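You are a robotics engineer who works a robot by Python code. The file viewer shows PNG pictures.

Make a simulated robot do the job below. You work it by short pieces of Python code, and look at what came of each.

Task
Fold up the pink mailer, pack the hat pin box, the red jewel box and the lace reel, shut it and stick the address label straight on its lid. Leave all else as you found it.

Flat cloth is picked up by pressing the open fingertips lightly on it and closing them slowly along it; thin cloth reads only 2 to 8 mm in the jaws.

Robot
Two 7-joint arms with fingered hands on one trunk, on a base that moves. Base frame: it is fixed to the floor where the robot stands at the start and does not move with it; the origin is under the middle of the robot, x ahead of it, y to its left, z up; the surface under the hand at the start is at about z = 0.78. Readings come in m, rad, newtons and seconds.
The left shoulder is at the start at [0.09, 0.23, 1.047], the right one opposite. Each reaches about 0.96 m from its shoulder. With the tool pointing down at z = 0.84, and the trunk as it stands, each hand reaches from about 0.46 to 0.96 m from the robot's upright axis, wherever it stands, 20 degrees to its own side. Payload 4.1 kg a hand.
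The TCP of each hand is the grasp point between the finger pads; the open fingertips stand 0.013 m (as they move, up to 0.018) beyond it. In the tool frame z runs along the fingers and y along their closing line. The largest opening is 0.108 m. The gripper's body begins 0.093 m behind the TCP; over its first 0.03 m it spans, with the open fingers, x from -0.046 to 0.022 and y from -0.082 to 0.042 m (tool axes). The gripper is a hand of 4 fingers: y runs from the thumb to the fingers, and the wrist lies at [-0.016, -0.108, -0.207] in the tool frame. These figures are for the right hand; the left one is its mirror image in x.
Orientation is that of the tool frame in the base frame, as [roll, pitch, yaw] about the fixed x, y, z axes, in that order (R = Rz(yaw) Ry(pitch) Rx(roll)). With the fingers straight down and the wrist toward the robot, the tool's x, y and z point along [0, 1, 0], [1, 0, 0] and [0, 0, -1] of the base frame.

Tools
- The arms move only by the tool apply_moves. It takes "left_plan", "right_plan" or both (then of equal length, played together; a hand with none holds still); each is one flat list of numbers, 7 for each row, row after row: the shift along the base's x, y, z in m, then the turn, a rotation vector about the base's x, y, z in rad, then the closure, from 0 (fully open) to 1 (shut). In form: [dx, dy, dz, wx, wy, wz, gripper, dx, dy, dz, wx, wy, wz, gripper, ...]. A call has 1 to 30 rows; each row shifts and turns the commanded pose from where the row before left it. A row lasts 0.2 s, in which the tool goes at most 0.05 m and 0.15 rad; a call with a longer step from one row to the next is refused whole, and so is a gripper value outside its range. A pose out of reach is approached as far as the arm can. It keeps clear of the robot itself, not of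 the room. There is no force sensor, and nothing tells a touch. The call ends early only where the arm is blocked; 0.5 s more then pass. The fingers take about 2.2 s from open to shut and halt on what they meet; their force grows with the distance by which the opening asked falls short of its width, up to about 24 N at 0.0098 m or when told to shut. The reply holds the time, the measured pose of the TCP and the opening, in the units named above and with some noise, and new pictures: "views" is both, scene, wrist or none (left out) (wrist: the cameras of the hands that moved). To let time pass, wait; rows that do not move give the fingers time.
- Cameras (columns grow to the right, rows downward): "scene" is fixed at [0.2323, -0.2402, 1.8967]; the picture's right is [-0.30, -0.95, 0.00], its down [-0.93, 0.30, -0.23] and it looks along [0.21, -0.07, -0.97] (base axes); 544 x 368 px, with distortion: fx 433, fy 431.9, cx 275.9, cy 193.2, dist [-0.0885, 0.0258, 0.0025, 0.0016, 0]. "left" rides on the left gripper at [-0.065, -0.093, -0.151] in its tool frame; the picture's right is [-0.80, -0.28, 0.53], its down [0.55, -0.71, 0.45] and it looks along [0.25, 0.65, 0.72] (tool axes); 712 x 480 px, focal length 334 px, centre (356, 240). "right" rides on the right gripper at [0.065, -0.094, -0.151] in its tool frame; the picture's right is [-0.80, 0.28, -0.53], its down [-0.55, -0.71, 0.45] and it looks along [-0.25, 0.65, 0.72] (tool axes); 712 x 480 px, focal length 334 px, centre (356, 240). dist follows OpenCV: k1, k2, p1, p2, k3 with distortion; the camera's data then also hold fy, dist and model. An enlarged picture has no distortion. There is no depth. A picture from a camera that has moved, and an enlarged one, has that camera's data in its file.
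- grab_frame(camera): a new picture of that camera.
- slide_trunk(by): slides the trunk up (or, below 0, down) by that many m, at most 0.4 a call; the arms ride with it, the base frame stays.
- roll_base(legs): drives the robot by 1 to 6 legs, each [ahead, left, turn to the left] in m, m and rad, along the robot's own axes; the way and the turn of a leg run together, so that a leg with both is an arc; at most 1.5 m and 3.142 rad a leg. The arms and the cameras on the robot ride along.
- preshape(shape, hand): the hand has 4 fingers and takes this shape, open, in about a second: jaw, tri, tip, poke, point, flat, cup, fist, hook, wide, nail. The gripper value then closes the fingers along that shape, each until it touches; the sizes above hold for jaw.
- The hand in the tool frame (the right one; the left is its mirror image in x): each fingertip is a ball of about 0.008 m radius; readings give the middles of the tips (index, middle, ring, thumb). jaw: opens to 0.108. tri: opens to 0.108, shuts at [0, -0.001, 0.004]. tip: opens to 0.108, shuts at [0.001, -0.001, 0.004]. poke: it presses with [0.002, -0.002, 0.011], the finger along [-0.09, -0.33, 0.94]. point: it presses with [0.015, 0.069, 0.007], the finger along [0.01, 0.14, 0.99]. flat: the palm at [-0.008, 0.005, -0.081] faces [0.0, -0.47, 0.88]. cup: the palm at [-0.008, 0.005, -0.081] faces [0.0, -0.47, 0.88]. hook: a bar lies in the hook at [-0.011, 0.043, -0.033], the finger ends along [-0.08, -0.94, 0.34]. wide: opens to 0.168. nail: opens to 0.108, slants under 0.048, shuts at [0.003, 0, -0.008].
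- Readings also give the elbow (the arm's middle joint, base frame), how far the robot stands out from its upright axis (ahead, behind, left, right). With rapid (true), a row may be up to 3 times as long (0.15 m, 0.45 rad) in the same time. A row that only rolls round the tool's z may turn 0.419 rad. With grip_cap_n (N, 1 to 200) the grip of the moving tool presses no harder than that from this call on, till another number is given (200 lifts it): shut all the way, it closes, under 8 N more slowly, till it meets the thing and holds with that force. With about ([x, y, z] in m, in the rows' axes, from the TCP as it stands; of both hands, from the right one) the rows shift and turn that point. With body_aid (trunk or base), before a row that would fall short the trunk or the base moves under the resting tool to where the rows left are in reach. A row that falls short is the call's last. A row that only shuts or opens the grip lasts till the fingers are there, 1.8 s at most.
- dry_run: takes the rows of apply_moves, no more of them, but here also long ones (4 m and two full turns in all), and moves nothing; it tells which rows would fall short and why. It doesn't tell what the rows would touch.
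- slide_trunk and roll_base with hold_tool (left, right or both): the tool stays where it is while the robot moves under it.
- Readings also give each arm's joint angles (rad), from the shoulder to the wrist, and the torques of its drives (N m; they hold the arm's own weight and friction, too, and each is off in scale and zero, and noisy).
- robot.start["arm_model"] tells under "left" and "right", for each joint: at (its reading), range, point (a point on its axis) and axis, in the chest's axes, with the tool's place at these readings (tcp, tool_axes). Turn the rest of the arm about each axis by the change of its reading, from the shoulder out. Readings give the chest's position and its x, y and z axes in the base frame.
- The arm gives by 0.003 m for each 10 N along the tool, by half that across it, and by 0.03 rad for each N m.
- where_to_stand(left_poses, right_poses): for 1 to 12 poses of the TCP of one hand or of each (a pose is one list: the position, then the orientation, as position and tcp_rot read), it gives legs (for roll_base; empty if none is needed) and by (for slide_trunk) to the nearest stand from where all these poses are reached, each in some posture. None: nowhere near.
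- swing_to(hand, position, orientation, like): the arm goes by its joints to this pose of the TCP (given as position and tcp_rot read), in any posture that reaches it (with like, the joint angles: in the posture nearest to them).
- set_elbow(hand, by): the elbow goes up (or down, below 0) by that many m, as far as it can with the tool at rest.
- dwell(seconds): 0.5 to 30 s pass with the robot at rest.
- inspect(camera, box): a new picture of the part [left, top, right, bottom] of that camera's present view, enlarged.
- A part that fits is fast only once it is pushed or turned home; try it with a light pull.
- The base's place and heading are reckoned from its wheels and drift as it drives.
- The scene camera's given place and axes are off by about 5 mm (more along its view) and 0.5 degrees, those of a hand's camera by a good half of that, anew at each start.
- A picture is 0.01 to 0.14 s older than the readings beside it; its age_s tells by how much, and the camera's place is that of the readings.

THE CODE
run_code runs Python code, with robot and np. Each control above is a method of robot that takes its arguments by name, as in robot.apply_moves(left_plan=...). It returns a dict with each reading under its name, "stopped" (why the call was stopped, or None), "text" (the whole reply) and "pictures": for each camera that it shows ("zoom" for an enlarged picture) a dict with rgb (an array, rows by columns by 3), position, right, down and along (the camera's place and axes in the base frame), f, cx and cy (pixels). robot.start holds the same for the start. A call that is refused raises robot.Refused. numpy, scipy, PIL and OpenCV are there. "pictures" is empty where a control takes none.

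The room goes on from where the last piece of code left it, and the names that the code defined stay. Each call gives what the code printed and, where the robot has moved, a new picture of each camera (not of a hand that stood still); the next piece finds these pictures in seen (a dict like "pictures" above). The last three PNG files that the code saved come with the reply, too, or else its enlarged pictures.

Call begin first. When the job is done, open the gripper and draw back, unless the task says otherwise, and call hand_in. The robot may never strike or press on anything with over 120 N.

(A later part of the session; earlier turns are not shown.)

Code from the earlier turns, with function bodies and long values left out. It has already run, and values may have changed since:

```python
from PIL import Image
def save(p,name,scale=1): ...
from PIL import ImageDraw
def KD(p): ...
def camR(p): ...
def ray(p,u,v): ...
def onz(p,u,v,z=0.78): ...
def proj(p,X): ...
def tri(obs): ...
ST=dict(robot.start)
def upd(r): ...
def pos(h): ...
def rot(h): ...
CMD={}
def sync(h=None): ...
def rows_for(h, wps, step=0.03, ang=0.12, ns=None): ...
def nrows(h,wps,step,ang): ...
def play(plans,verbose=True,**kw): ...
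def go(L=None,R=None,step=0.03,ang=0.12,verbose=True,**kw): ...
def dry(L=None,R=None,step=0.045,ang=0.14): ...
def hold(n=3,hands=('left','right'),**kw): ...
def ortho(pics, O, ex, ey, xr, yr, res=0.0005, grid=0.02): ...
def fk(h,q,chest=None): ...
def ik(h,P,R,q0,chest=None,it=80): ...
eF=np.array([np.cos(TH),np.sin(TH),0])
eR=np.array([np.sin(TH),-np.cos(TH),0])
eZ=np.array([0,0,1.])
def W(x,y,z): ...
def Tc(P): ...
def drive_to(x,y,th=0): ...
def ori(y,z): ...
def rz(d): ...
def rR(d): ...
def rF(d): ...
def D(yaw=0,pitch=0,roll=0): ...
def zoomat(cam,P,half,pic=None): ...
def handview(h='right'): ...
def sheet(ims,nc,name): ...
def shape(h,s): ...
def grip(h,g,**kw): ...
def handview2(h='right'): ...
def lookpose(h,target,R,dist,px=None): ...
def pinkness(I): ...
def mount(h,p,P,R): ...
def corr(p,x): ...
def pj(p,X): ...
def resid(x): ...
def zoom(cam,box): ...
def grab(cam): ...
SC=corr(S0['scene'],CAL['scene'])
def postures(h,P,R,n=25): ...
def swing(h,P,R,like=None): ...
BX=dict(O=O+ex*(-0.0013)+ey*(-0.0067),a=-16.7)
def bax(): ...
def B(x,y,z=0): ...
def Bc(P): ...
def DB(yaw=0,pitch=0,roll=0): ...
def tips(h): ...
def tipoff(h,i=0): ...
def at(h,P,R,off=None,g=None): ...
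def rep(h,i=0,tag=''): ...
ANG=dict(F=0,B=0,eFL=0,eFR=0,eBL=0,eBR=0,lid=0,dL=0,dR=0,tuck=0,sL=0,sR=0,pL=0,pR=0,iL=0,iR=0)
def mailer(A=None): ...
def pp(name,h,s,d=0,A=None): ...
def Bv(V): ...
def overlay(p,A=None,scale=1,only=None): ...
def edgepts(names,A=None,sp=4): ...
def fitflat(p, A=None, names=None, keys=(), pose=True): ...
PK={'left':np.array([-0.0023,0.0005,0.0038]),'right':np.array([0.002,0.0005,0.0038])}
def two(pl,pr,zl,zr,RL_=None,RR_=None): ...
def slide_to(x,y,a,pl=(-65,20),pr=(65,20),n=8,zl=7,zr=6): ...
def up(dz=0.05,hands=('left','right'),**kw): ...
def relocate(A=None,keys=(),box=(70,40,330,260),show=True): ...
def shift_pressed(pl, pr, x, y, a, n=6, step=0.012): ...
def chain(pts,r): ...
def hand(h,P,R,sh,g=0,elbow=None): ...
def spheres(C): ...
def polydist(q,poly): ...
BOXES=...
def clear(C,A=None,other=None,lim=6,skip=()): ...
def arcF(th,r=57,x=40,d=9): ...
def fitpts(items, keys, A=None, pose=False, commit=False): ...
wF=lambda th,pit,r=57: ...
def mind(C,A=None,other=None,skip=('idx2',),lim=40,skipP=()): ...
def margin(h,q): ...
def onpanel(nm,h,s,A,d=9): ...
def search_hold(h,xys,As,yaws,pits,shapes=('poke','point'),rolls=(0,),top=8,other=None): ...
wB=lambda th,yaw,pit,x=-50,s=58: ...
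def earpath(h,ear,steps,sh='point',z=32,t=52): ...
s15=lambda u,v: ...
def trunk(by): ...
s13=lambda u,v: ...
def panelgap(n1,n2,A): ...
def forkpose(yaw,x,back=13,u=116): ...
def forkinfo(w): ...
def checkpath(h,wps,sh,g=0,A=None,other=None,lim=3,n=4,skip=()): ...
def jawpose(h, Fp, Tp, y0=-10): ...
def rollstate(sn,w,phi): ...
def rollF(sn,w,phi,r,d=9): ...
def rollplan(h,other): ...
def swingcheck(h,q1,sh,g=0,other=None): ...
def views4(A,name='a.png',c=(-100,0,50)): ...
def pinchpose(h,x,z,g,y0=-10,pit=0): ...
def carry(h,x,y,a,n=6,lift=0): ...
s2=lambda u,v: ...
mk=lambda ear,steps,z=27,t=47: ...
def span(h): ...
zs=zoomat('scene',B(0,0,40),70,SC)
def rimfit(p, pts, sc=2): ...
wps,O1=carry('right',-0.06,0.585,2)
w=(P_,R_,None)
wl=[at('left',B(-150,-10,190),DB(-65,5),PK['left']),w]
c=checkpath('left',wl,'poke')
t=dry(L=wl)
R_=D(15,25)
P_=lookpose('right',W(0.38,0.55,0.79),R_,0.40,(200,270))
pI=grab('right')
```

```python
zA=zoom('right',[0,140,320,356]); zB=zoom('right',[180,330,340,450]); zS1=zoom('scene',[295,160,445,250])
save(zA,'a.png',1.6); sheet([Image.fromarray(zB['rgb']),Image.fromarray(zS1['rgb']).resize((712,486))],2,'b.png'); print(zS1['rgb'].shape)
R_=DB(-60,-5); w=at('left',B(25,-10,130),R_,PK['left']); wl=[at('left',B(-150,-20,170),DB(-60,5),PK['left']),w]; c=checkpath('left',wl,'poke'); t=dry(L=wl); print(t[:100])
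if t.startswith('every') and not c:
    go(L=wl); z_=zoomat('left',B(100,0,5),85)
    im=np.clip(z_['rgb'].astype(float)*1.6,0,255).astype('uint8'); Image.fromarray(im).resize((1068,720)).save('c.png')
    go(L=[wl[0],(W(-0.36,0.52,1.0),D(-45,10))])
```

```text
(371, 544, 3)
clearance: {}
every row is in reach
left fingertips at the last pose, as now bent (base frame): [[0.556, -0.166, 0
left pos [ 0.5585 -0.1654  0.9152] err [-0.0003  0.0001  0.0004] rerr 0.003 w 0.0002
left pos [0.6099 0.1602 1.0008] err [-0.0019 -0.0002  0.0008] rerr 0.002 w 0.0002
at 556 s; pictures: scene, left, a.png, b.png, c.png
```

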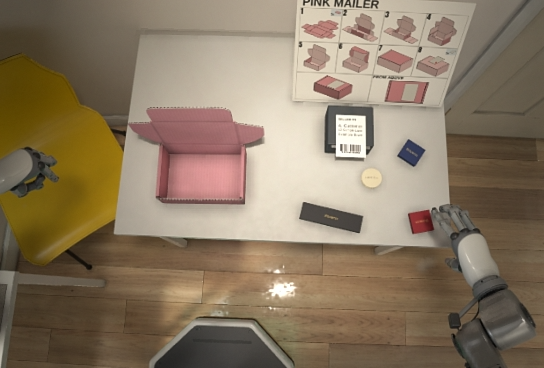

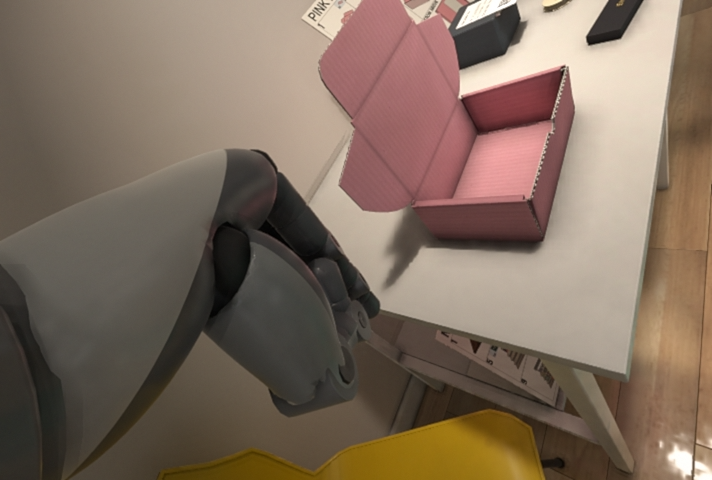

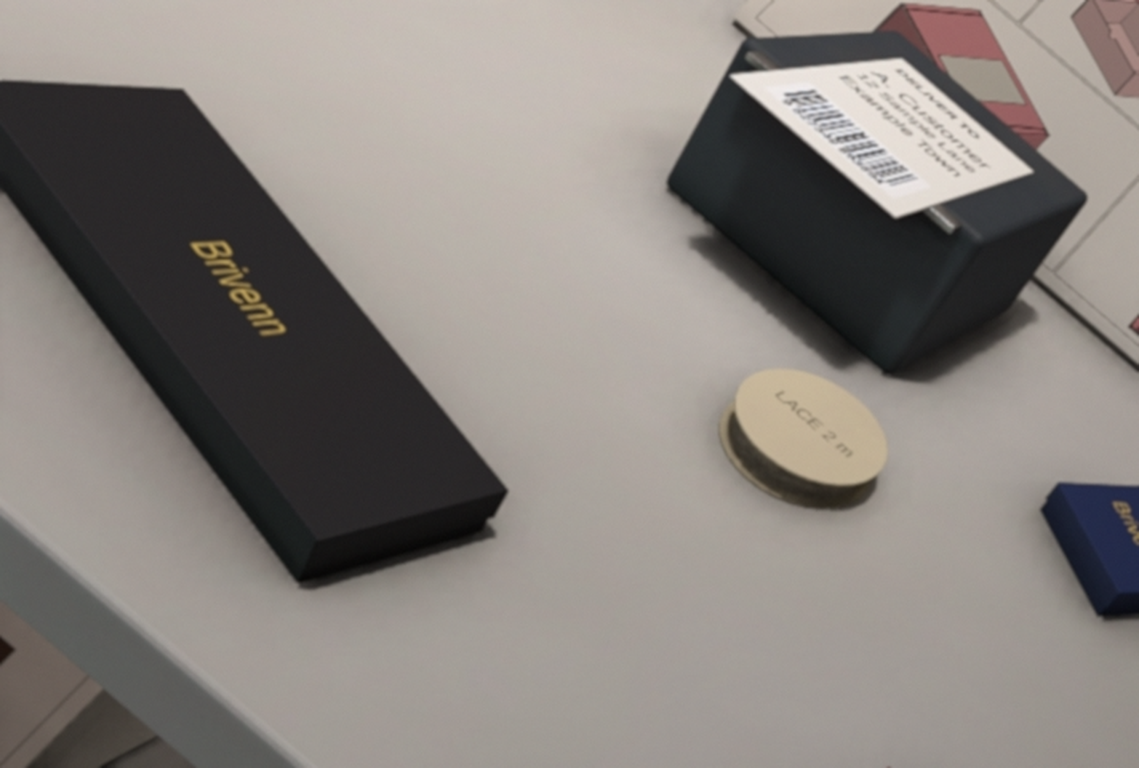

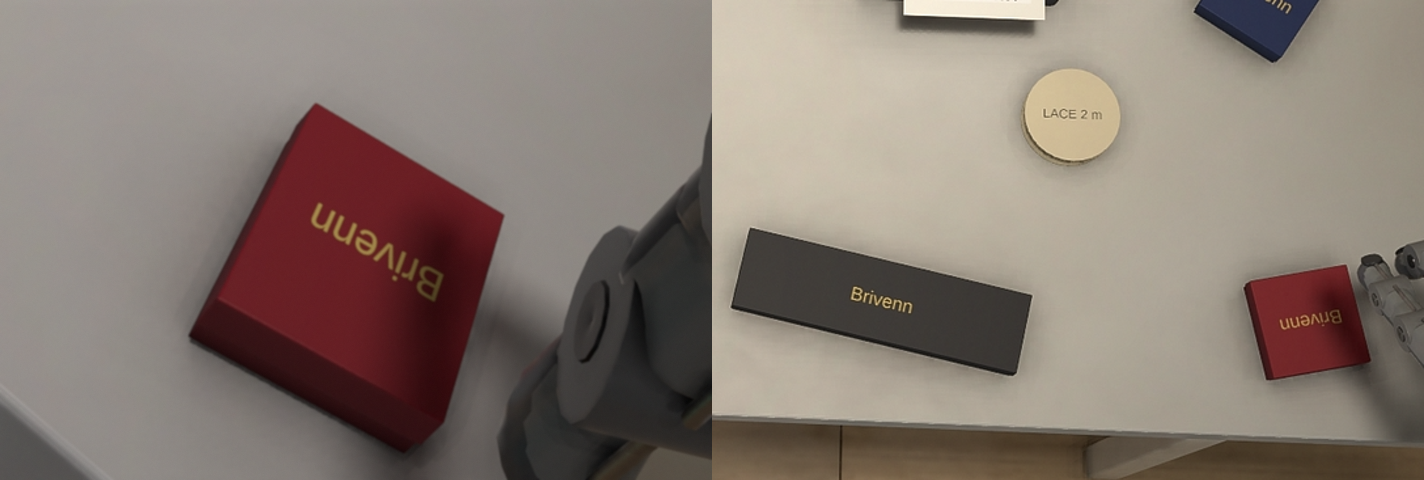

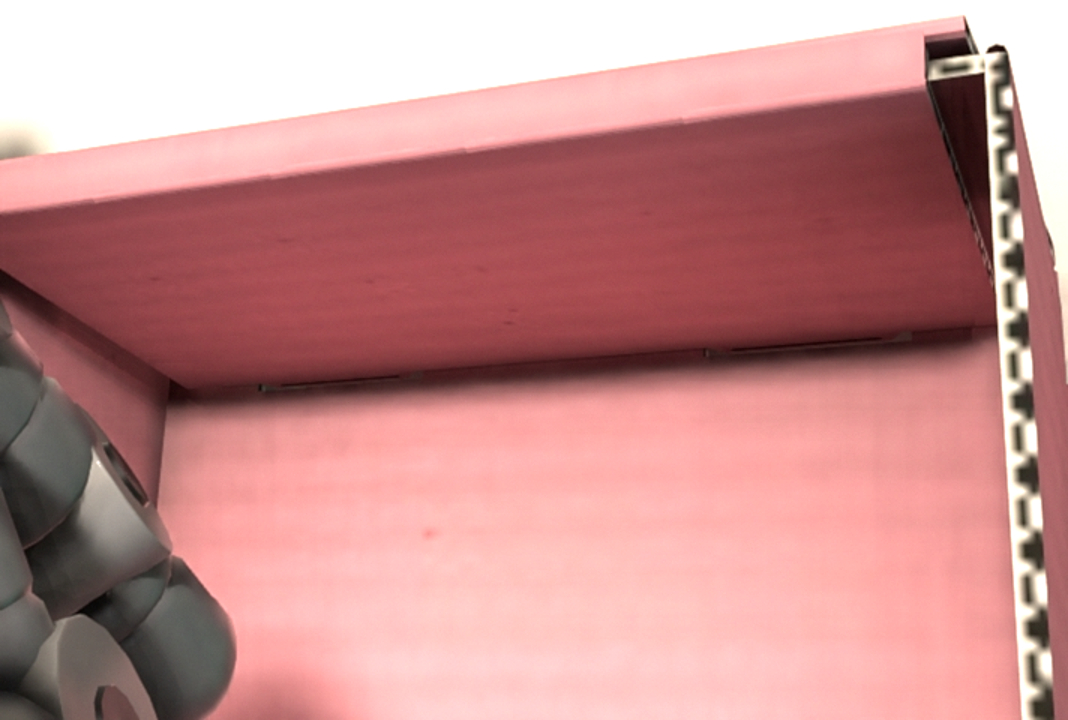

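```python
sa=lambda u,v:((u+0.5)/1.6-0.5,(v+0.5)/1.6-0.5)
ss=lambda u,v:((u-712+0.5)*544/712-0.5,(v+0.5)*371/486-0.5)
def T3(*o):
    X,e=tri(list(o)); print(Tc(X),e); return Tc(X)
hBL=T3((zA,*sa(183,89)),(zS1,*ss(751,228))); hBR=T3((zA,*sa(507,490)),(zS1,*ss(1032,295))); hFR=T3((zA,*sa(316,541)),(zS1,*ss(1017,371)))
print(Tc(onz(zS1,*ss(732,305),hFR[2])))
rBL=T3((zB,316,103),(zS1,*ss(1250,281))); rBR=T3((zB,504,215),(zS1,*ss(1347,265))); rFR=T3((zB,443,420),(zS1,*ss(1370,362))); rFL=T3((zB,218,298),(zS1,*ss(1273,378)))
lc=T3((zA,*sa(812,427)),(zS1,*ss(1072,115)))
print('reel d',np.linalg.norm(onz(zS1,*ss(1025,115),lc[2])-onz(zS1,*ss(1120,115),lc[2])))
lFL=T3((zA,*sa(730,75)),(zS1,*ss(904,14))); lFR=T3((zA,*sa(896,217)),(zS1,*ss(1045,19)))
zS2=zoom('scene',[310,95,400,170])
lBL=T3((zA,*sa(902,58)),(zS2,*s2(356,200))); lBR=T3((zA,*sa(1033,171)),(zS2,*s2(643,210)))
T3((zA,*sa(958,227)),(zS2,*s2(689,533))); T3((zA,*sa(972,238)),(zS2,*s2(722,503))); T3((zA,*sa(1086,197)),(zS2,*s2(718,124)))
```

```text
[0.2044 0.5298 0.7962] [0.0001, 0.0001]
[0.3598 0.4978 0.7961] [0.0002, 0.0002]
[0.3511 0.455  0.7952] [0.0008, 0.0008]
[0.1951 0.4864 0.7952]
[0.4812 0.5107 0.7945] [0.0006, 0.0006]
[0.5347 0.5214 0.7954] [0.0005, 0.0005]
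[0.5451 0.4678 0.7957] [0.0008, 0.0008]
[0.4923 0.4574 0.7938] [0.0007, 0.0007]
[0.3846 0.6028 0.7915] [0.0003, 0.0003]
reel d 0.05358458254744498
[0.2808 0.6378 0.8557] [0.0, 0.0]
[0.3568 0.6379 0.8556] [0.0002, 0.0002]
[0.2813 0.7513 0.8565] [0.0005, 0.0005]
[0.3572 0.7511 0.8565] [0.0003, 0.0003]
[0.3691 0.6619 0.856 ] [0.001, 0.001]
[0.3759 0.67   0.8537] [0.0015, 0.0015]
[0.3777 0.7776 0.8534] [0.0001, 0.0001]
at 556 s; pictures: 637_zoom.png
```

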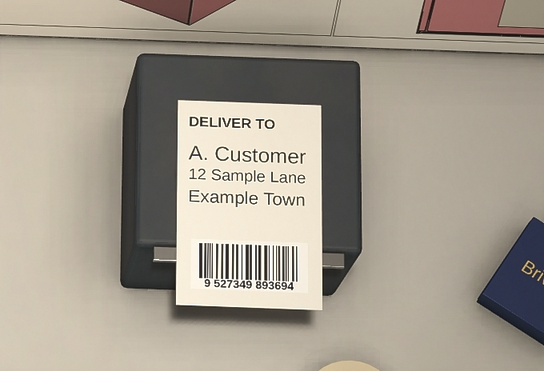

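```python
del BOXES['hat']
BOXES['printer']=([0.255,0.635,0.78],[0.385,0.80,0.86])
HAT=dict(c=np.array([0.2776,0.4923]),a=-11.6,L=0.159,Wd=0.044,h=0.015)
RED=dict(c=np.array([0.5133,0.4893]),a=11.2,L=0.0545,Wd=0.0545,h=0.015)
REEL=dict(c=np.array([0.3846,0.6028]),a=0,L=0.0535,Wd=0.0535,h=0.011)
def drawrect(I,p,it,sc=1,z=None):
    R=rz(it['a']); c=W(*it['c'],0.781+it['h'] if z is None else z)
    V=[c+R.apply(eR*sx*it['L']/2+eF*sy*it['Wd']/2) for sx,sy in ((-1,-1),(1,-1),(1,1),(-1,1),(-1,-1))]
    ImageDraw.Draw(I).line([tuple(q) for q in (proj(p,V)+0.5)*sc-0.5],fill=(0,255,0)); return I
Rg=D(HAT['a']); g0=0.40
wp=[(W(*HAT['c'],0.92),Rg,g0),(W(*HAT['c'],0.83),Rg,g0)]
print(dry(R=wp+[(W(*HAT['c'],0.794),Rg)])[:200]); go(R=wp); hold(3,('right',),verbose=False); print(ST['right_joint angles'],ST['right_grip_width'])
p=grab('right'); drawrect(Image.fromarray(p['rgb']),p,HAT).save('a.png')
```

```text
every row is in reach
right fingertips at the last pose, as now bent (base frame): [[0.426, -0.452, 0.791], [0.417, -0.469, 0.791], [0.408, -0.484, 0.794], [0.313, -0.402, 0.793]]
right pos [ 0.3702 -0.4276  0.8311] err [0.0025 0.0016 0.0011] rerr 0.004 w 0.0645
[0.187, 0.761, -0.59, 1.955, 0.185, -1.255, 1.025] 0.0645
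at 560 s; pictures: scene, right, a.png
```

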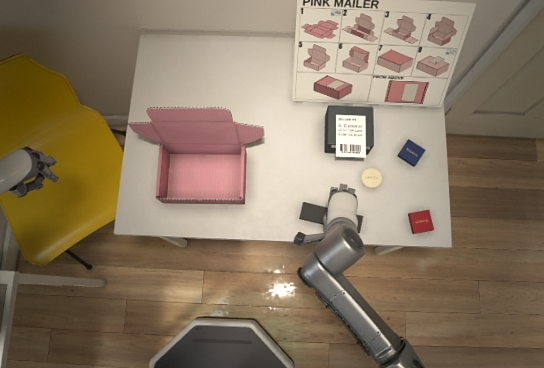

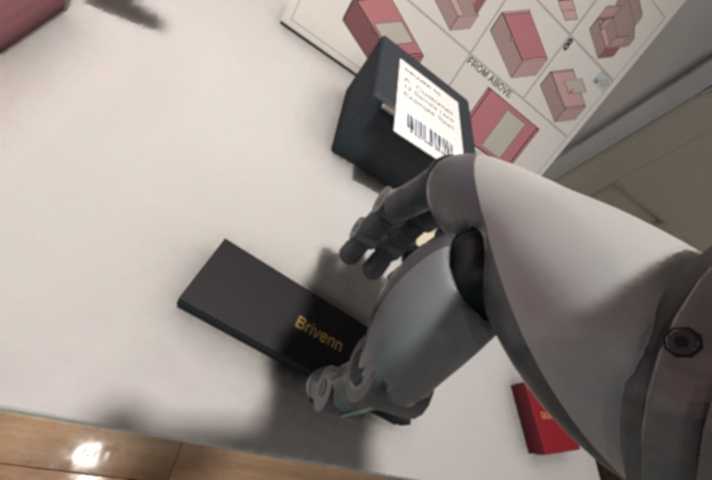

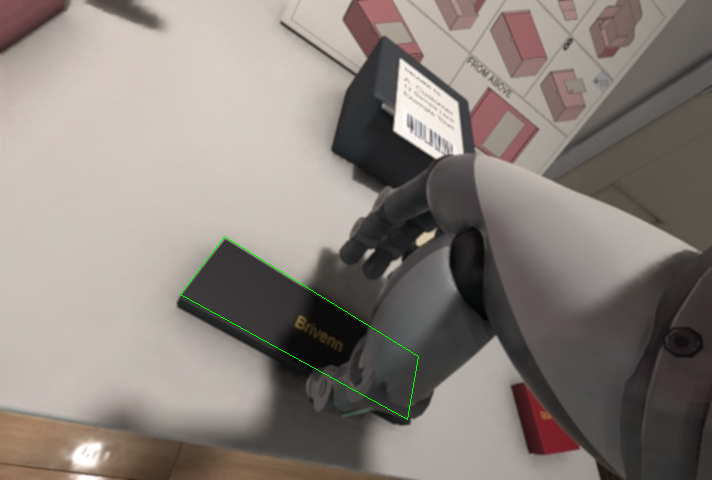

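```python
def fine(h,P,R=None,step=0.008):
    # go to P, then take out the steady offset between command and reading
    k='L' if h=='left' else 'R'; go(**{k:(np.array(P),R)},step=step,verbose=False)
    e=np.mean([ (hold(1,(h,),verbose=False),pos(h)-P)[1] for _ in range(2)],0); return e
e=fine('right',W(*HAT['c'],0.805)); print(e)
go(R=(W(*HAT['c'],0.7935)-e,None),step=0.004); rep('right',1)
grip('right',1.0,grip_cap_n=12); print(ST['right_grip_width'],ST['right_fingertips']); rep('right',1)
GZ=pos('right')[2]; print(GZ)
up(0.03,('right',),step=0.008); up(0.09,('right',),step=0.02); print(ST['right_grip_width'])
p=grab('right'); it=dict(HAT,c=Tc(pos('right'))[:2]); drawrect(Image.fromarray(p['rgb']),p,it,z=pos('right')[2]+0.796-GZ).save('a.png')
```

```text
[ 0.0023  0.0018 -0.0005]
right pos [ 0.3697 -0.4299  0.7947] err [0.0044 0.0012 0.0007] rerr 0.004 w 0.0645
 [354.  -63.8   9.1] [4.4 1.2 0.7] [-0.0101, 0.04, 0.0047] [13.43, 9.37, 7.36, 7.03, -1.45, 0.29, 0.29]
0.0395 [[0.0078, 0.0257, 0.0039], [-0.01, 0.0263, 0.0034], [-0.0274, 0.026, 0.0], [-0.0024, -0.0302, 0.0022]]
 [351.  -77.2  10.3] [4.3 1.1 0.7] [-0.01, 0.0263, 0.0034] [13.77, 8.86, 7.1, 7.06, -1.58, 0.24, 0.31]
0.7947
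0.0385
at 568 s; pictures: scene, right, a.png
```

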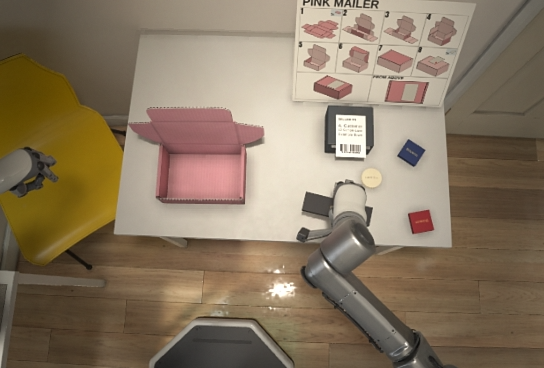

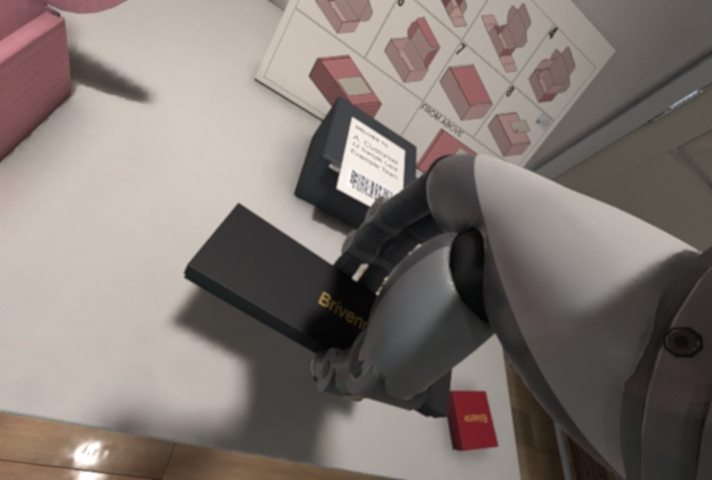

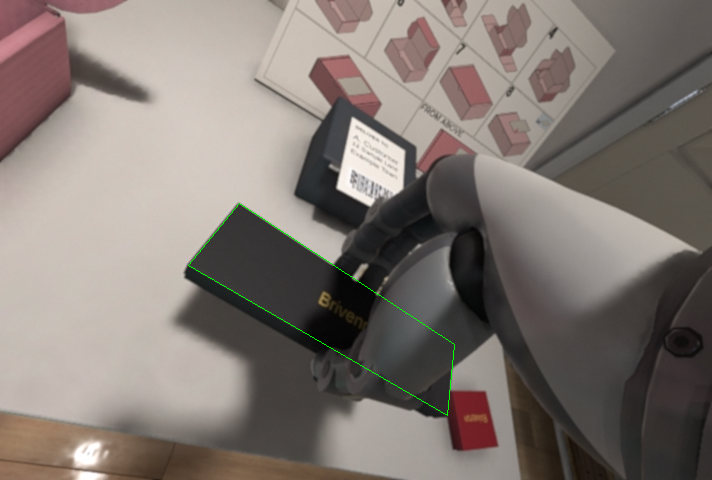

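```python
Rg=DB(0)
wp=[(W(0.1,0.54,0.915),D(-5),None),(B(0,-5,134),Rg,None),(B(0,6,100),Rg,None),(B(0,6,35),Rg,None)]
c=checkpath('right',wp,'jaw',0.62,lim=4); t=dry(R=wp); print(t[:150])
if t.startswith('every') and not c:
    go(R=wp[:2],step=0.025); go(R=wp[2:3],step=0.012)
    e=fine('right',B(0,6,35),step=0.01); print(e)
    go(R=(B(0,6,15)-e,None),step=0.004); rep('right',1); print(ST['right_joint angles'])
    save(zoomat('scene',B(0,0,30),70,SC),'a.png',1.5)
```

```text
clearance: {}
every row is in reach
right fingertips at the last pose, as now bent (base frame): [[0.609, -0.145, 0.812], [0.603, -0.164, 0.812], [0.598, -0.18, 0.8
right pos [ 0.5719 -0.1419  0.9139] err [ 0.0025  0.0022 -0.0011] rerr 0.002 w 0.0377
right pos [ 0.5822 -0.1447  0.8807] err [ 0.0024  0.003  -0.0003] rerr 0.002 w 0.0384
[0.0024 0.0022 0.0001]
right pos [ 0.5801 -0.1481  0.7977] err [0.0027 0.0018 0.0018] rerr 0.003 w 0.039
 [10.1 31.7 12.5] [2.7 1.8 1.8] [-0.0098, 0.0253, 0.0043] [20.03, -1.18, 5.11, 6.28, -0.93, -0.01, 0.28]
[0.674, 0.204, -0.993, 1.354, 0.084, -1.232, 1.147]
at 579 s; pictures: scene, right, a.png
```

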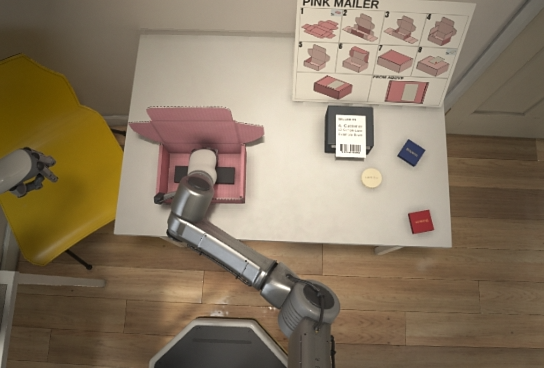

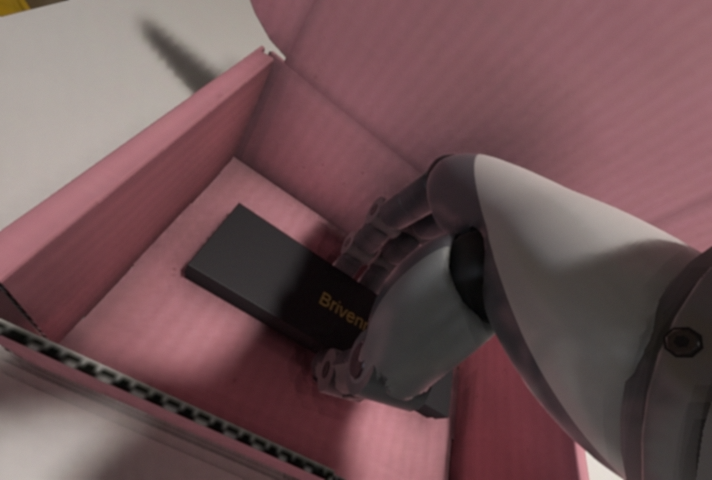

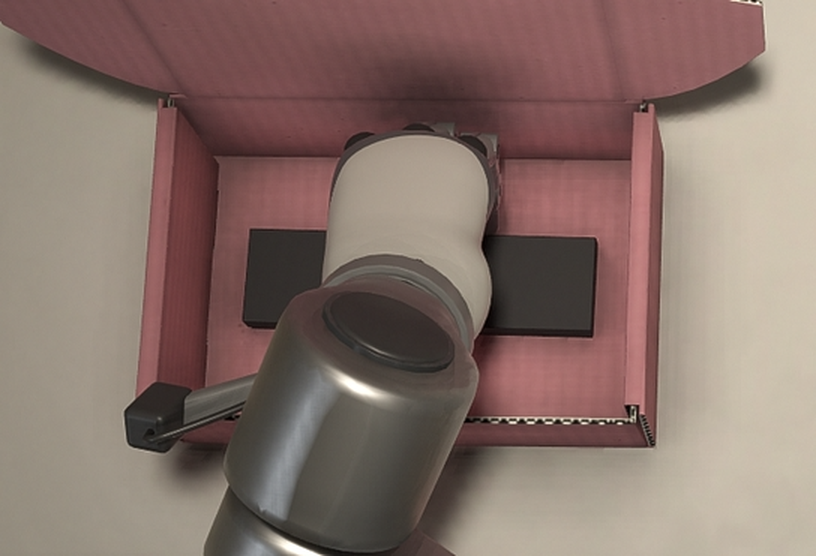

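```python
go(R=(CMD['right'][0]-eZ*0.001,None),verbose=False); grip('right',0.5); hold(2,('right',),verbose=False); print(ST['right_grip_width'])
up(0.04,('right',),step=0.01); go(R=(B(0,-5,125),None),step=0.02,verbose=False); shape('right','poke')
Rp=DB(60,8)
wp=[at('right',B(0,-28,110),Rp,PK['right']),at('right',B(0,-28,12),Rp,PK['right']),at('right',B(0,12,12),Rp,PK['right'])]
c=checkpath('right',wp,'poke',lim=3,skip=('idx2',)); t=dry(R=wp); print(t[:150])
if t.startswith('every') and not c:
    go(R=wp[0]); e=fine('right',wp[1][0]+eZ*0.012,step=0.012); go(R=(wp[1][0]-e,None),step=0.006); rep('right')
    go(R=(wp[2][0]-e,None),step=0.005); rep('right')
    go(R=[at('right',B(0,0,16),Rp,PK['right']),at('right',B(0,-10,120),Rp,PK['right'])],step=0.015)
    go(R=(W(0.3,0.50,0.95),D(11)),step=0.04); shape('right','jaw')
    zs=zoomat('scene',B(0,0,30),70,SC); overlay(zs,None,1.5,only=['base','F','B']).save('a.png')
```

```text
0.0555
clearance: {(1, 'thumb0-F'): -3}
every row is in reach
right fingertips at the last pose, as now bent (base frame): [[0.591, -0.144, 0.792], [0.587, -0.163, 0.841], [0.594, -0.18, 0.8
at 586 s; pictures: scene, right
```

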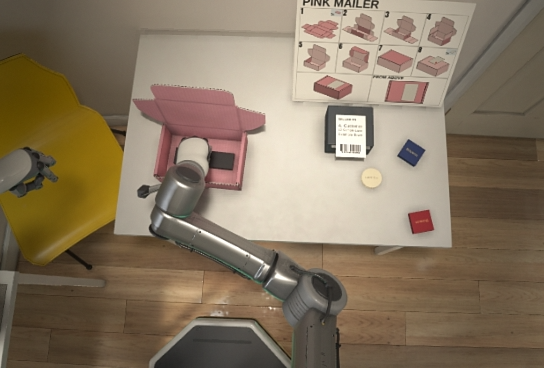

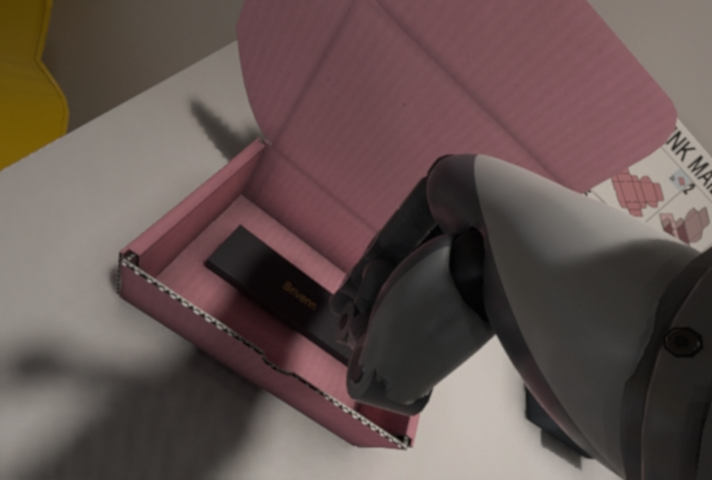

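```python
go(R=(W(0.22,0.48,0.97),D(40,8)),step=0.04)
BX['O']=W(-0.06,0.628,0.781); BX['a']=-3
relocate(box=(110,60,310,220),show=False)
zs=zoomat('scene',B(0,20,30),70,SC); overlay(zs,None,2,only=['base','F','B','lid','pL','pR']).save('a.png')
```

```text
right pos [ 0.3775 -0.3701  0.9724] err [0.0017 0.0008 0.0024] rerr 0.004 w 0.0002
box at [-0.0641  0.6369  0.781 ] -4.64 {}
at 588 s; pictures: scene, right, a.png
```

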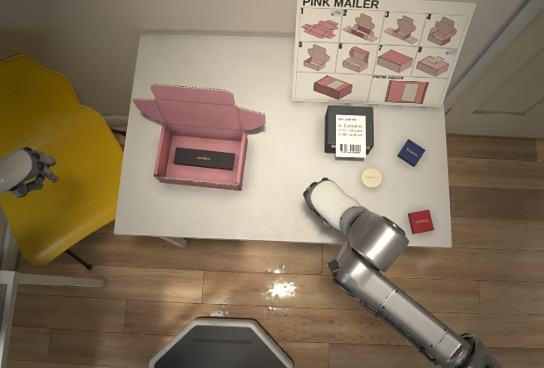

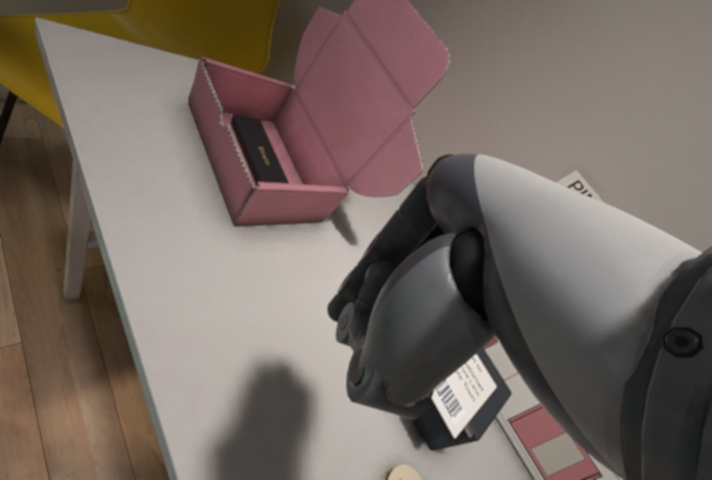

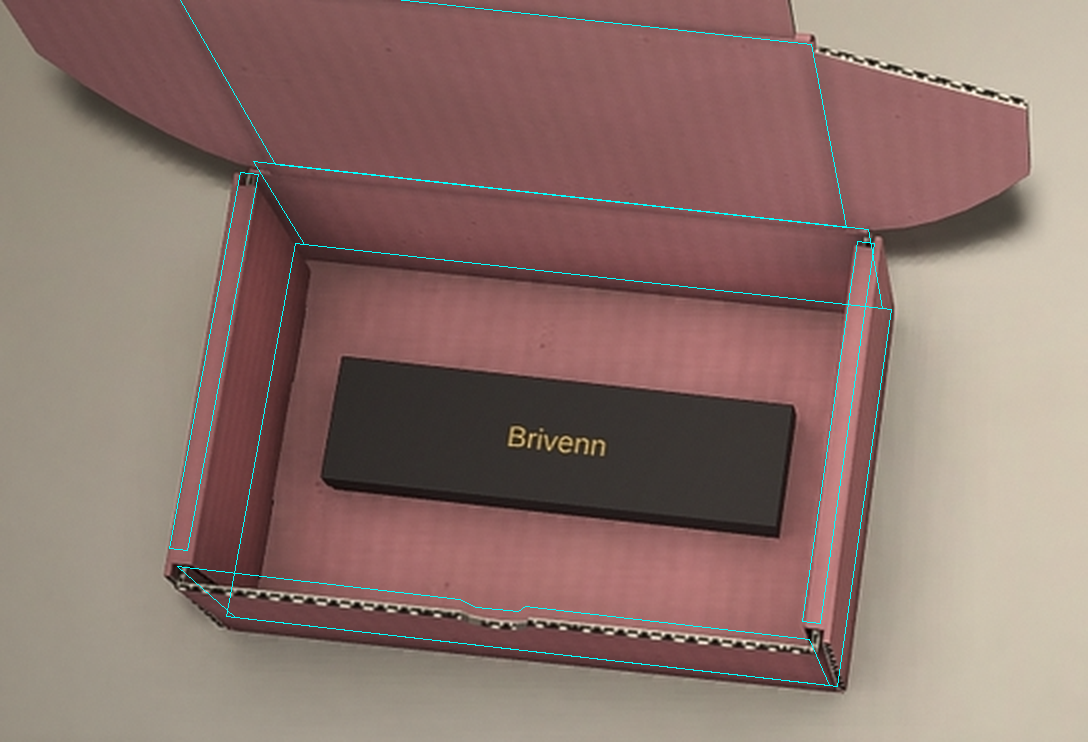

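```python
fitpts([(zs,'F',(-104.5,72),s2(178,585)),(zs,'F',(104.5,72),s2(817,652)),(zs,'F',(104.5,0),s2(840,688)),(zs,'F',(-104.5,0),s2(236,628)),(zs,'sR',(70,74),s2(877,238)),(zs,'sL',(-70,74),s2(168,574)),(zs,'sL',(70,74),s2(238,176)),(zs,'B',(104.5,72),s2(866,230)),(zs,'lid',(97,135),s2(812,38))],['F','B','lid'],pose=True,commit=True); print(Tc(BX['O']),BX['a'])
print([Bc(onz(zs,*s2(u,v),0.7977)) for u,v in ((343,357),(795,405),(779,527),(322,479))])
Rp=DB(72,6)
wp=[at('right',B(0,-26,115),Rp,PK['right']),at('right',B(0,-26,12),Rp,PK['right']),at('right',B(0,11,12),DB(62,6),PK['right'])]
pre=[at('right',B(150,-40,150),DB(60,6),PK['right'])]
c=checkpath('right',pre+wp,'poke',lim=3,skip=('idx2',)); t=dry(R=pre+wp); print(t[:150])
```

```text
{'F': 86.9, 'B': 87.7, 'lid': -0.7} pose [ 0.6 -2.9  0.9] res [ 1.  1. -1. -1. -3.  1.  1.  1. -1. -1.  1.  0.  1. -1.  1.  0. -0. -0.]
[-0.0635  0.634   0.781 ] -3.7843815298551875
[array([-79.5,  28.3,  16.7]), array([80.1, 27. , 16.7]), array([ 80.1, -17.5,  16.7]), array([-79.8, -16.5,  16.7])]
clearance: {}
every row is in reach
right fingertips at the last pose, as now bent (base frame): [[0.63, -0.159, 0.793], [0.629, -0.175, 0.847], [0.636, -0.191, 0.8
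at 588 s; pictures: scene
```

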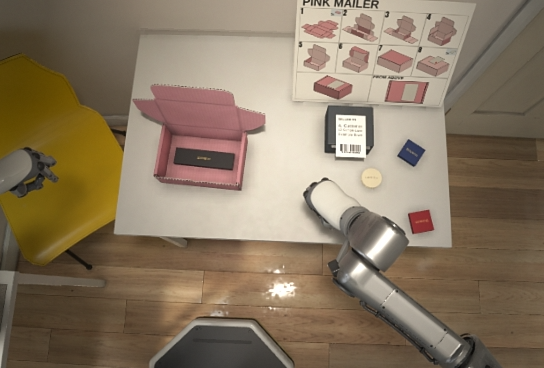

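```python
wp=[at('right',B(0,-29,115),Rp,PK['right']),at('right',B(0,-29,13),Rp,PK['right']),at('right',B(0,11,12.5),DB(62,6),PK['right'])]
c=checkpath('right',pre+wp,'poke',lim=2,skip=('idx2',))
if not c:
    go(R=pre+wp[:1]); e=fine('right',wp[1][0]+eZ*0.02,step=0.012); go(R=(wp[1][0]-e,None),step=0.006); rep('right')
    go(R=(wp[2][0]-e,wp[2][1]),step=0.005); rep('right')
    go(R=[at('right',B(0,-5,16),DB(62,6),PK['right']),at('right',B(0,-15,120),DB(62,6),PK['right']),pre[0]],step=0.018)
    go(R=(W(0.35,0.47,0.97),D(30)),step=0.04); shape('right','jaw')
    zs=zoomat('scene',B(0,20,30),70,SC); overlay(zs,None,1.5,only=['base','F','B']).save('a.png')
```

```text
clearance: {}
right pos [ 0.5952 -0.1446  0.8988] err [ 0.0033  0.0029 -0.0009] rerr 0.008 w 0.0002
right pos [ 0.5918 -0.147   0.798 ] err [ 0.0018  0.003  -0.0003] rerr 0.007 w 0.0002
 [ -0.9 -29.2  12.6] [ 1.8  3.  -0.3] [0.0021, 0.0009, 0.0045] [23.95, 3.56, 7.85, 6.12, -0.78, 0.57, 0.31]
right pos [ 0.6289 -0.1637  0.7962] err [ 0.0027  0.0026 -0.0016] rerr 0.005 w 0.0002
 [-1.1 12.1 12.2] [ 2.7  2.6 -1.6] [0.002, 0.0014, 0.0032] [25.08, 3.14, 7.26, 6.17, -0.97, 0.71, 0.33]
right pos [ 0.5215 -0.2774  0.9331] err [ 0.0006  0.0031 -0.0016] rerr 0.006 w 0.0002
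right pos [ 0.3234 -0.4854  0.9691] err [ 0.0015  0.0042 -0.0009] rerr 0.002 w 0.0002
at 604 s; pictures: scene, right, a.png
```

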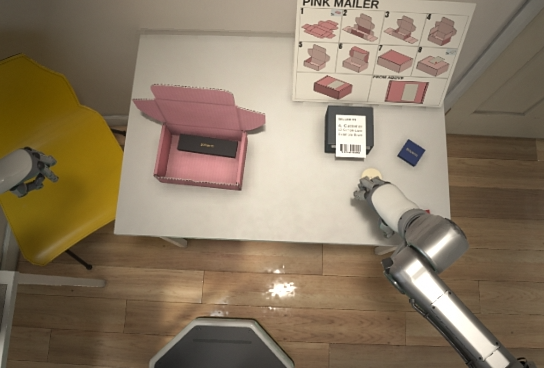

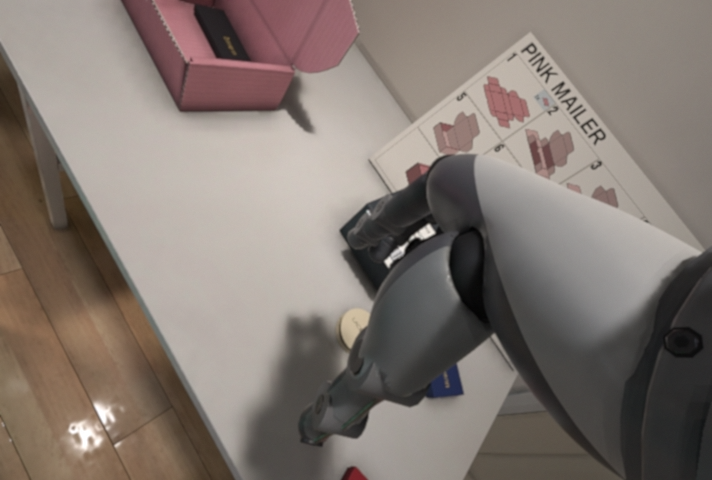

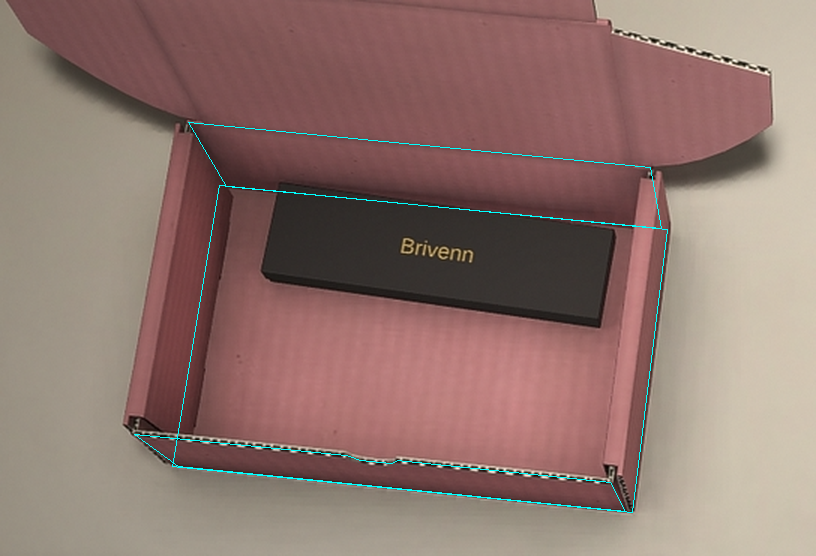

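```python
def pick(it,yaw,g0,offx=-0.006,zg=0.7935,cap=10):
    Rg=D(yaw); c=W(*it['c'],0)-Rg.apply([offx,0,0])
    wp=[(c+eZ*0.92,Rg,g0),(c+eZ*0.83,Rg,g0)]
    t=dry(R=wp+[(c+eZ*zg,Rg)]); print(t[:150])
    if not t.startswith('every'): return None
    go(R=wp); hold(3,('right',),verbose=False)
    p=grab('right'); I1=drawrect(Image.fromarray(p['rgb']),p,it)
    e=fine('right',c+eZ*0.808); go(R=(c+eZ*zg-e,None),step=0.004); print('tips',Tc(tips('right')))
    grip('right',1.0,grip_cap_n=cap); gz=pos('right')[2]; print(ST['right_grip_width'],gz)
    up(0.03,('right',),step=0.008); up(0.09,('right',),step=0.02); print(ST['right_grip_width'],ST['right_fingertips'])
    p=grab('right'); it2=dict(it,c=Tc(pos('right')+Rg.apply([offx,0,0]))[:2]); I2=drawrect(Image.fromarray(p['rgb']),p,it2,z=pos('right')[2]+0.781+it['h']-gz)
    sheet([I1,I2],2,'a.png'); return gz
GZ=pick(RED,RED['a'],0.32)
```

```text
every row is in reach
right fingertips at the last pose, as now bent (base frame): [[0.345, -0.641, 0.787], [0.342, -0.658, 0.787], [0.336, -0.675, 0.
right pos [ 0.2878 -0.6394  0.8291] err [ 0.0026  0.0044 -0.0009] rerr 0.001 w 0.0737
right pos [ 0.2859 -0.6424  0.7948] err [ 0.0025  0.005  -0.0002] rerr 0.002 w 0.0737
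tips [[0.4882 0.5288 0.7911]
 [0.5069 0.5331 0.791 ]
 [0.5235 0.5378 0.7949]
 [0.519  0.4447 0.7919]]
0.0499 0.7951
0.0493 [[0.0088, 0.0307, 0.0043], [-0.0103, 0.0323, 0.0042], [-0.0267, 0.0321, 0.0002], [-0.0037, -0.0347, 0.003]]
at 615 s; pictures: scene, right, a.png
```

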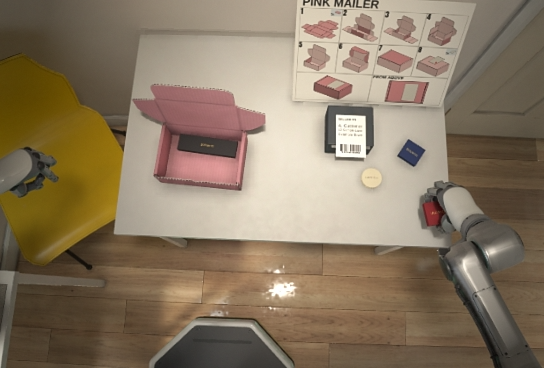

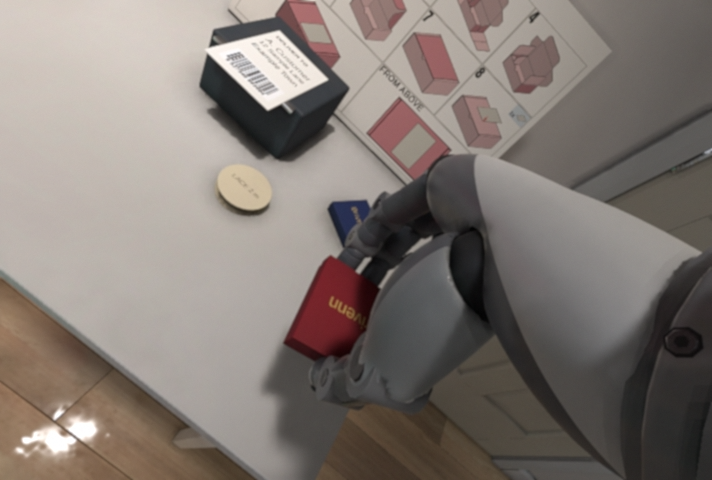

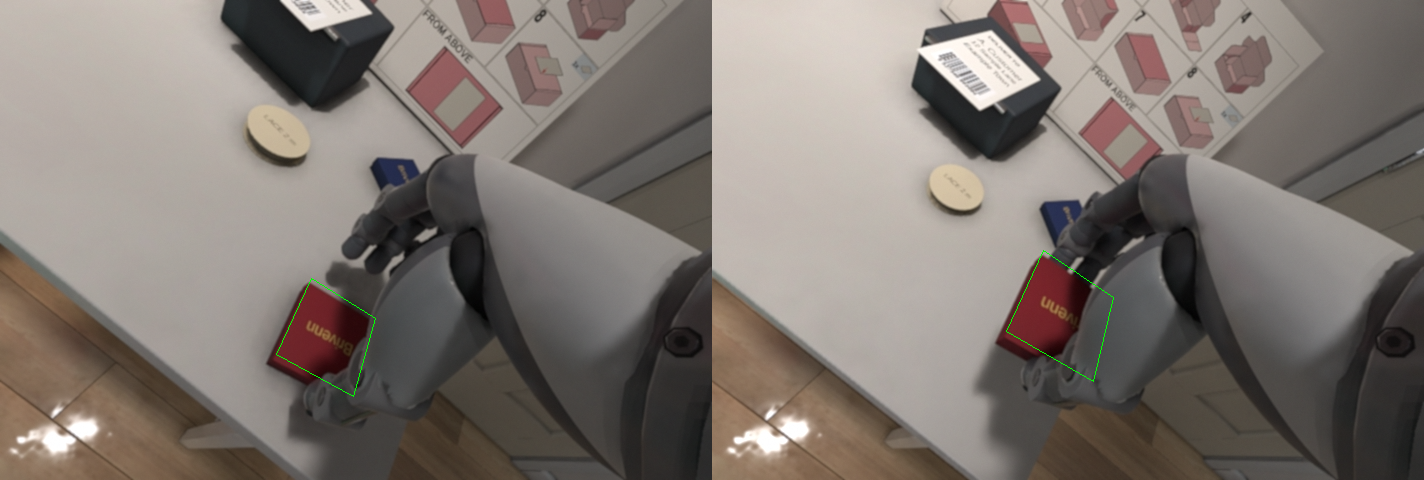

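```python
def place(x,y,gz,gh,gopen,yaw=90):
    Rg=DB(yaw); zt=(gz-0.781)*1000+1.2
    wp=[(W(0.3,0.50,0.93),D(50),None),(B(120,y-20,145),DB(yaw-8),None),(B(x,y-5,135),Rg,None),(B(x,y,100),Rg,None),(B(x,y,zt+20),Rg,None)]
    c=checkpath('right',wp+[(B(x,y,zt+4),Rg,None)],'jaw',gopen,lim=2); t=dry(R=wp); print(t[:150])
    if not(t.startswith('every') and not c): return False
    go(R=wp[:3],step=0.03); go(R=wp[3],step=0.012); e=fine('right',wp[4][0],step=0.01)
    go(R=(B(x,y,zt-0.5)-e,None),step=0.004); print(Bc(pos('right')),zt,Bc(tips('right')).tolist())
    grip('right',gopen); hold(2,('right',),verbose=False); print(ST['right_grip_width']); up(0.03,('right',),step=0.01); return True
ok=place(-31,-17,GZ,0.52,0.42)
if ok: save(zoomat('scene',B(0,0,30),70,SC),'a.png',1.5)
```

```text
clearance: {}
every row is in reach
right fingertips at the last pose, as now bent (base frame): [[0.621, -0.086, 0.811], [0.639, -0.093, 0.811], [0.654, -0.1, 0.81
right pos [ 0.6127 -0.116   0.9161] err [0.0028 0.004  0.0001] rerr 0.006 w 0.0491
right pos [ 0.618  -0.1175  0.88  ] err [ 0.0036  0.0045 -0.001 ] rerr 0.006 w 0.0491
right pos [ 0.6153 -0.1218  0.7971] err [0.0038 0.0036 0.001 ] rerr 0.005 w 0.049
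[-31.5 -16.3  16.1] 15.3 [[-62.3, -24.9, 11.7], [-63.8, -5.8, 11.9], [-63.5, 10.6, 15.9], [3.2, -12.7, 13.2]]
0.0636
at 631 s; pictures: scene, right, a.png
```

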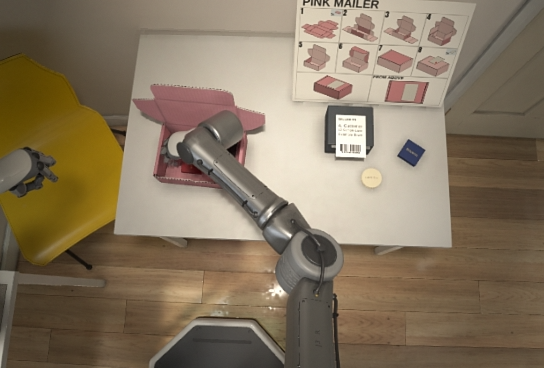

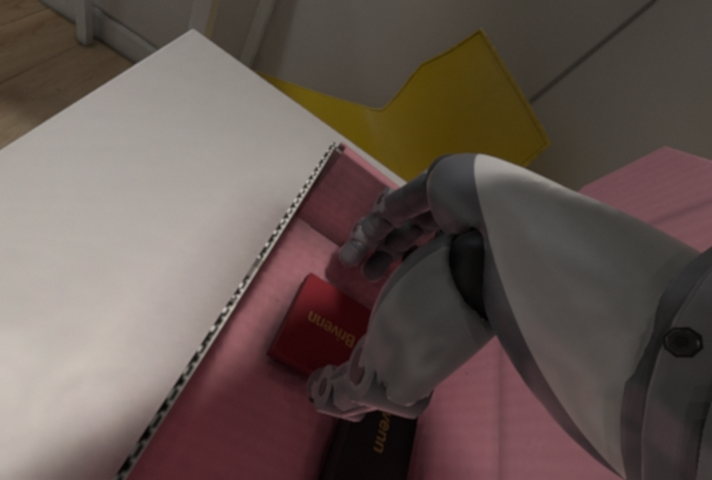

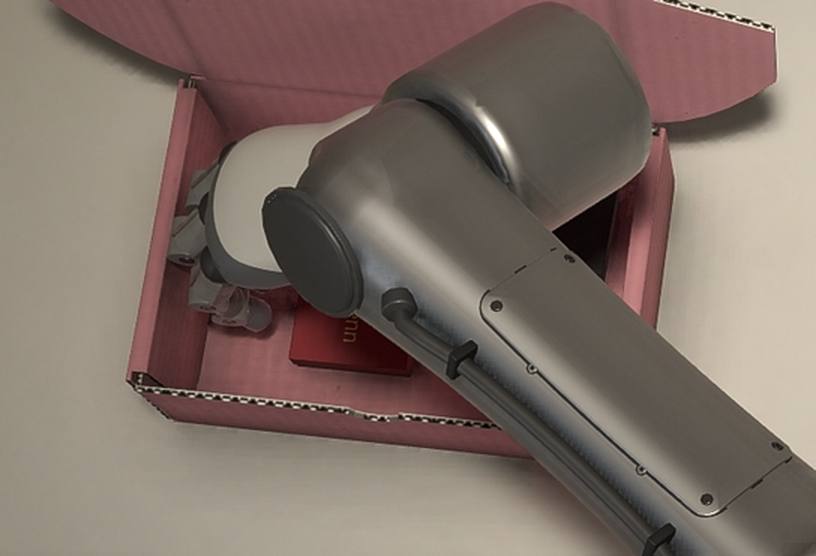

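```python
Rg=DB(90); e=np.array([0.0035,0.004,0.0005])
go(R=(B(0,-22,48)-e,None),step=0.012,verbose=False); grip('right',0.95)
wp=[(B(26,-23,48)-e,Rg,None),(B(26,-23,16)-e,Rg,None),(B(-9,-23,16)-e,Rg,None)]
c=checkpath('right',wp,'jaw',0.95,lim=2,skip=('idx2','mid2'))
if not c:
    go(R=wp[:2],step=0.008); go(R=wp[2],step=0.004); 
    go(R=[(B(5,-23,20)-e,None),(B(10,-25,130),None),(B(130,-40,150),DB(75))],step=0.018)
    go(R=(W(0.36,0.52,0.95),D(50)),step=0.04)
    zs=zoomat('scene',B(0,20,30),70,SC); overlay(zs,None,1.5,only=['base','F','B']).save('b.png')
    GZ=pick(REEL,45,0.33,offx=-0.003,zg=0.7928)
```

```text
clearance: {}
right pos [ 0.5835 -0.1727  0.7952] err [ 0.001   0.003  -0.0013] rerr 0.005 w 0.0054
right pos [ 0.5989 -0.1394  0.7962] err [ 0.0023  0.0043 -0.0003] rerr 0.007 w 0.0079
right pos [ 0.5304 -0.2561  0.9311] err [0.0019 0.0039 0.0001] rerr 0.006 w 0.006
right pos [ 0.3663 -0.5108  0.9501] err [0.0008 0.0053 0.0001] rerr 0.006 w 0.006
every row is in reach
right fingertips at the last pose, as now bent (base frame): [[0.441, -0.549, 0.789], [0.449, -0.566, 0.789], [0.458, -0.582, 0.
right pos [ 0.4394 -0.5594  0.8564] err [0.0058 0.0055 0.0264] rerr 0.060 w 0.0698
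STOPPED stopped in row 3 (right hand): the arm was blocked; the commanded pose is now the measured one
STOPPED stopped in row 9 (right hand): the arm was blocked; the commanded pose is now the measured one
right pos [ 0.4498 -0.5675  0.8592] err [0. 0. 0.] rerr 0.000 w 0.074
tips [[0.338  0.6434 0.8635]
 [0.3587 0.6503 0.8633]
 [0.3681 0.6667 0.8692]
 [0.4139 0.5909 0.8479]]
0.0354 0.86
0.0 [[0.0089, 0.0039, 0.0042], [-0.0105, 0.0066, 0.0039], [-0.0283, 0.0043, 0.0007], [0.0011, -0.009, 0.0029]]
at 662 s; pictures: scene, right, b.png, a.png
```

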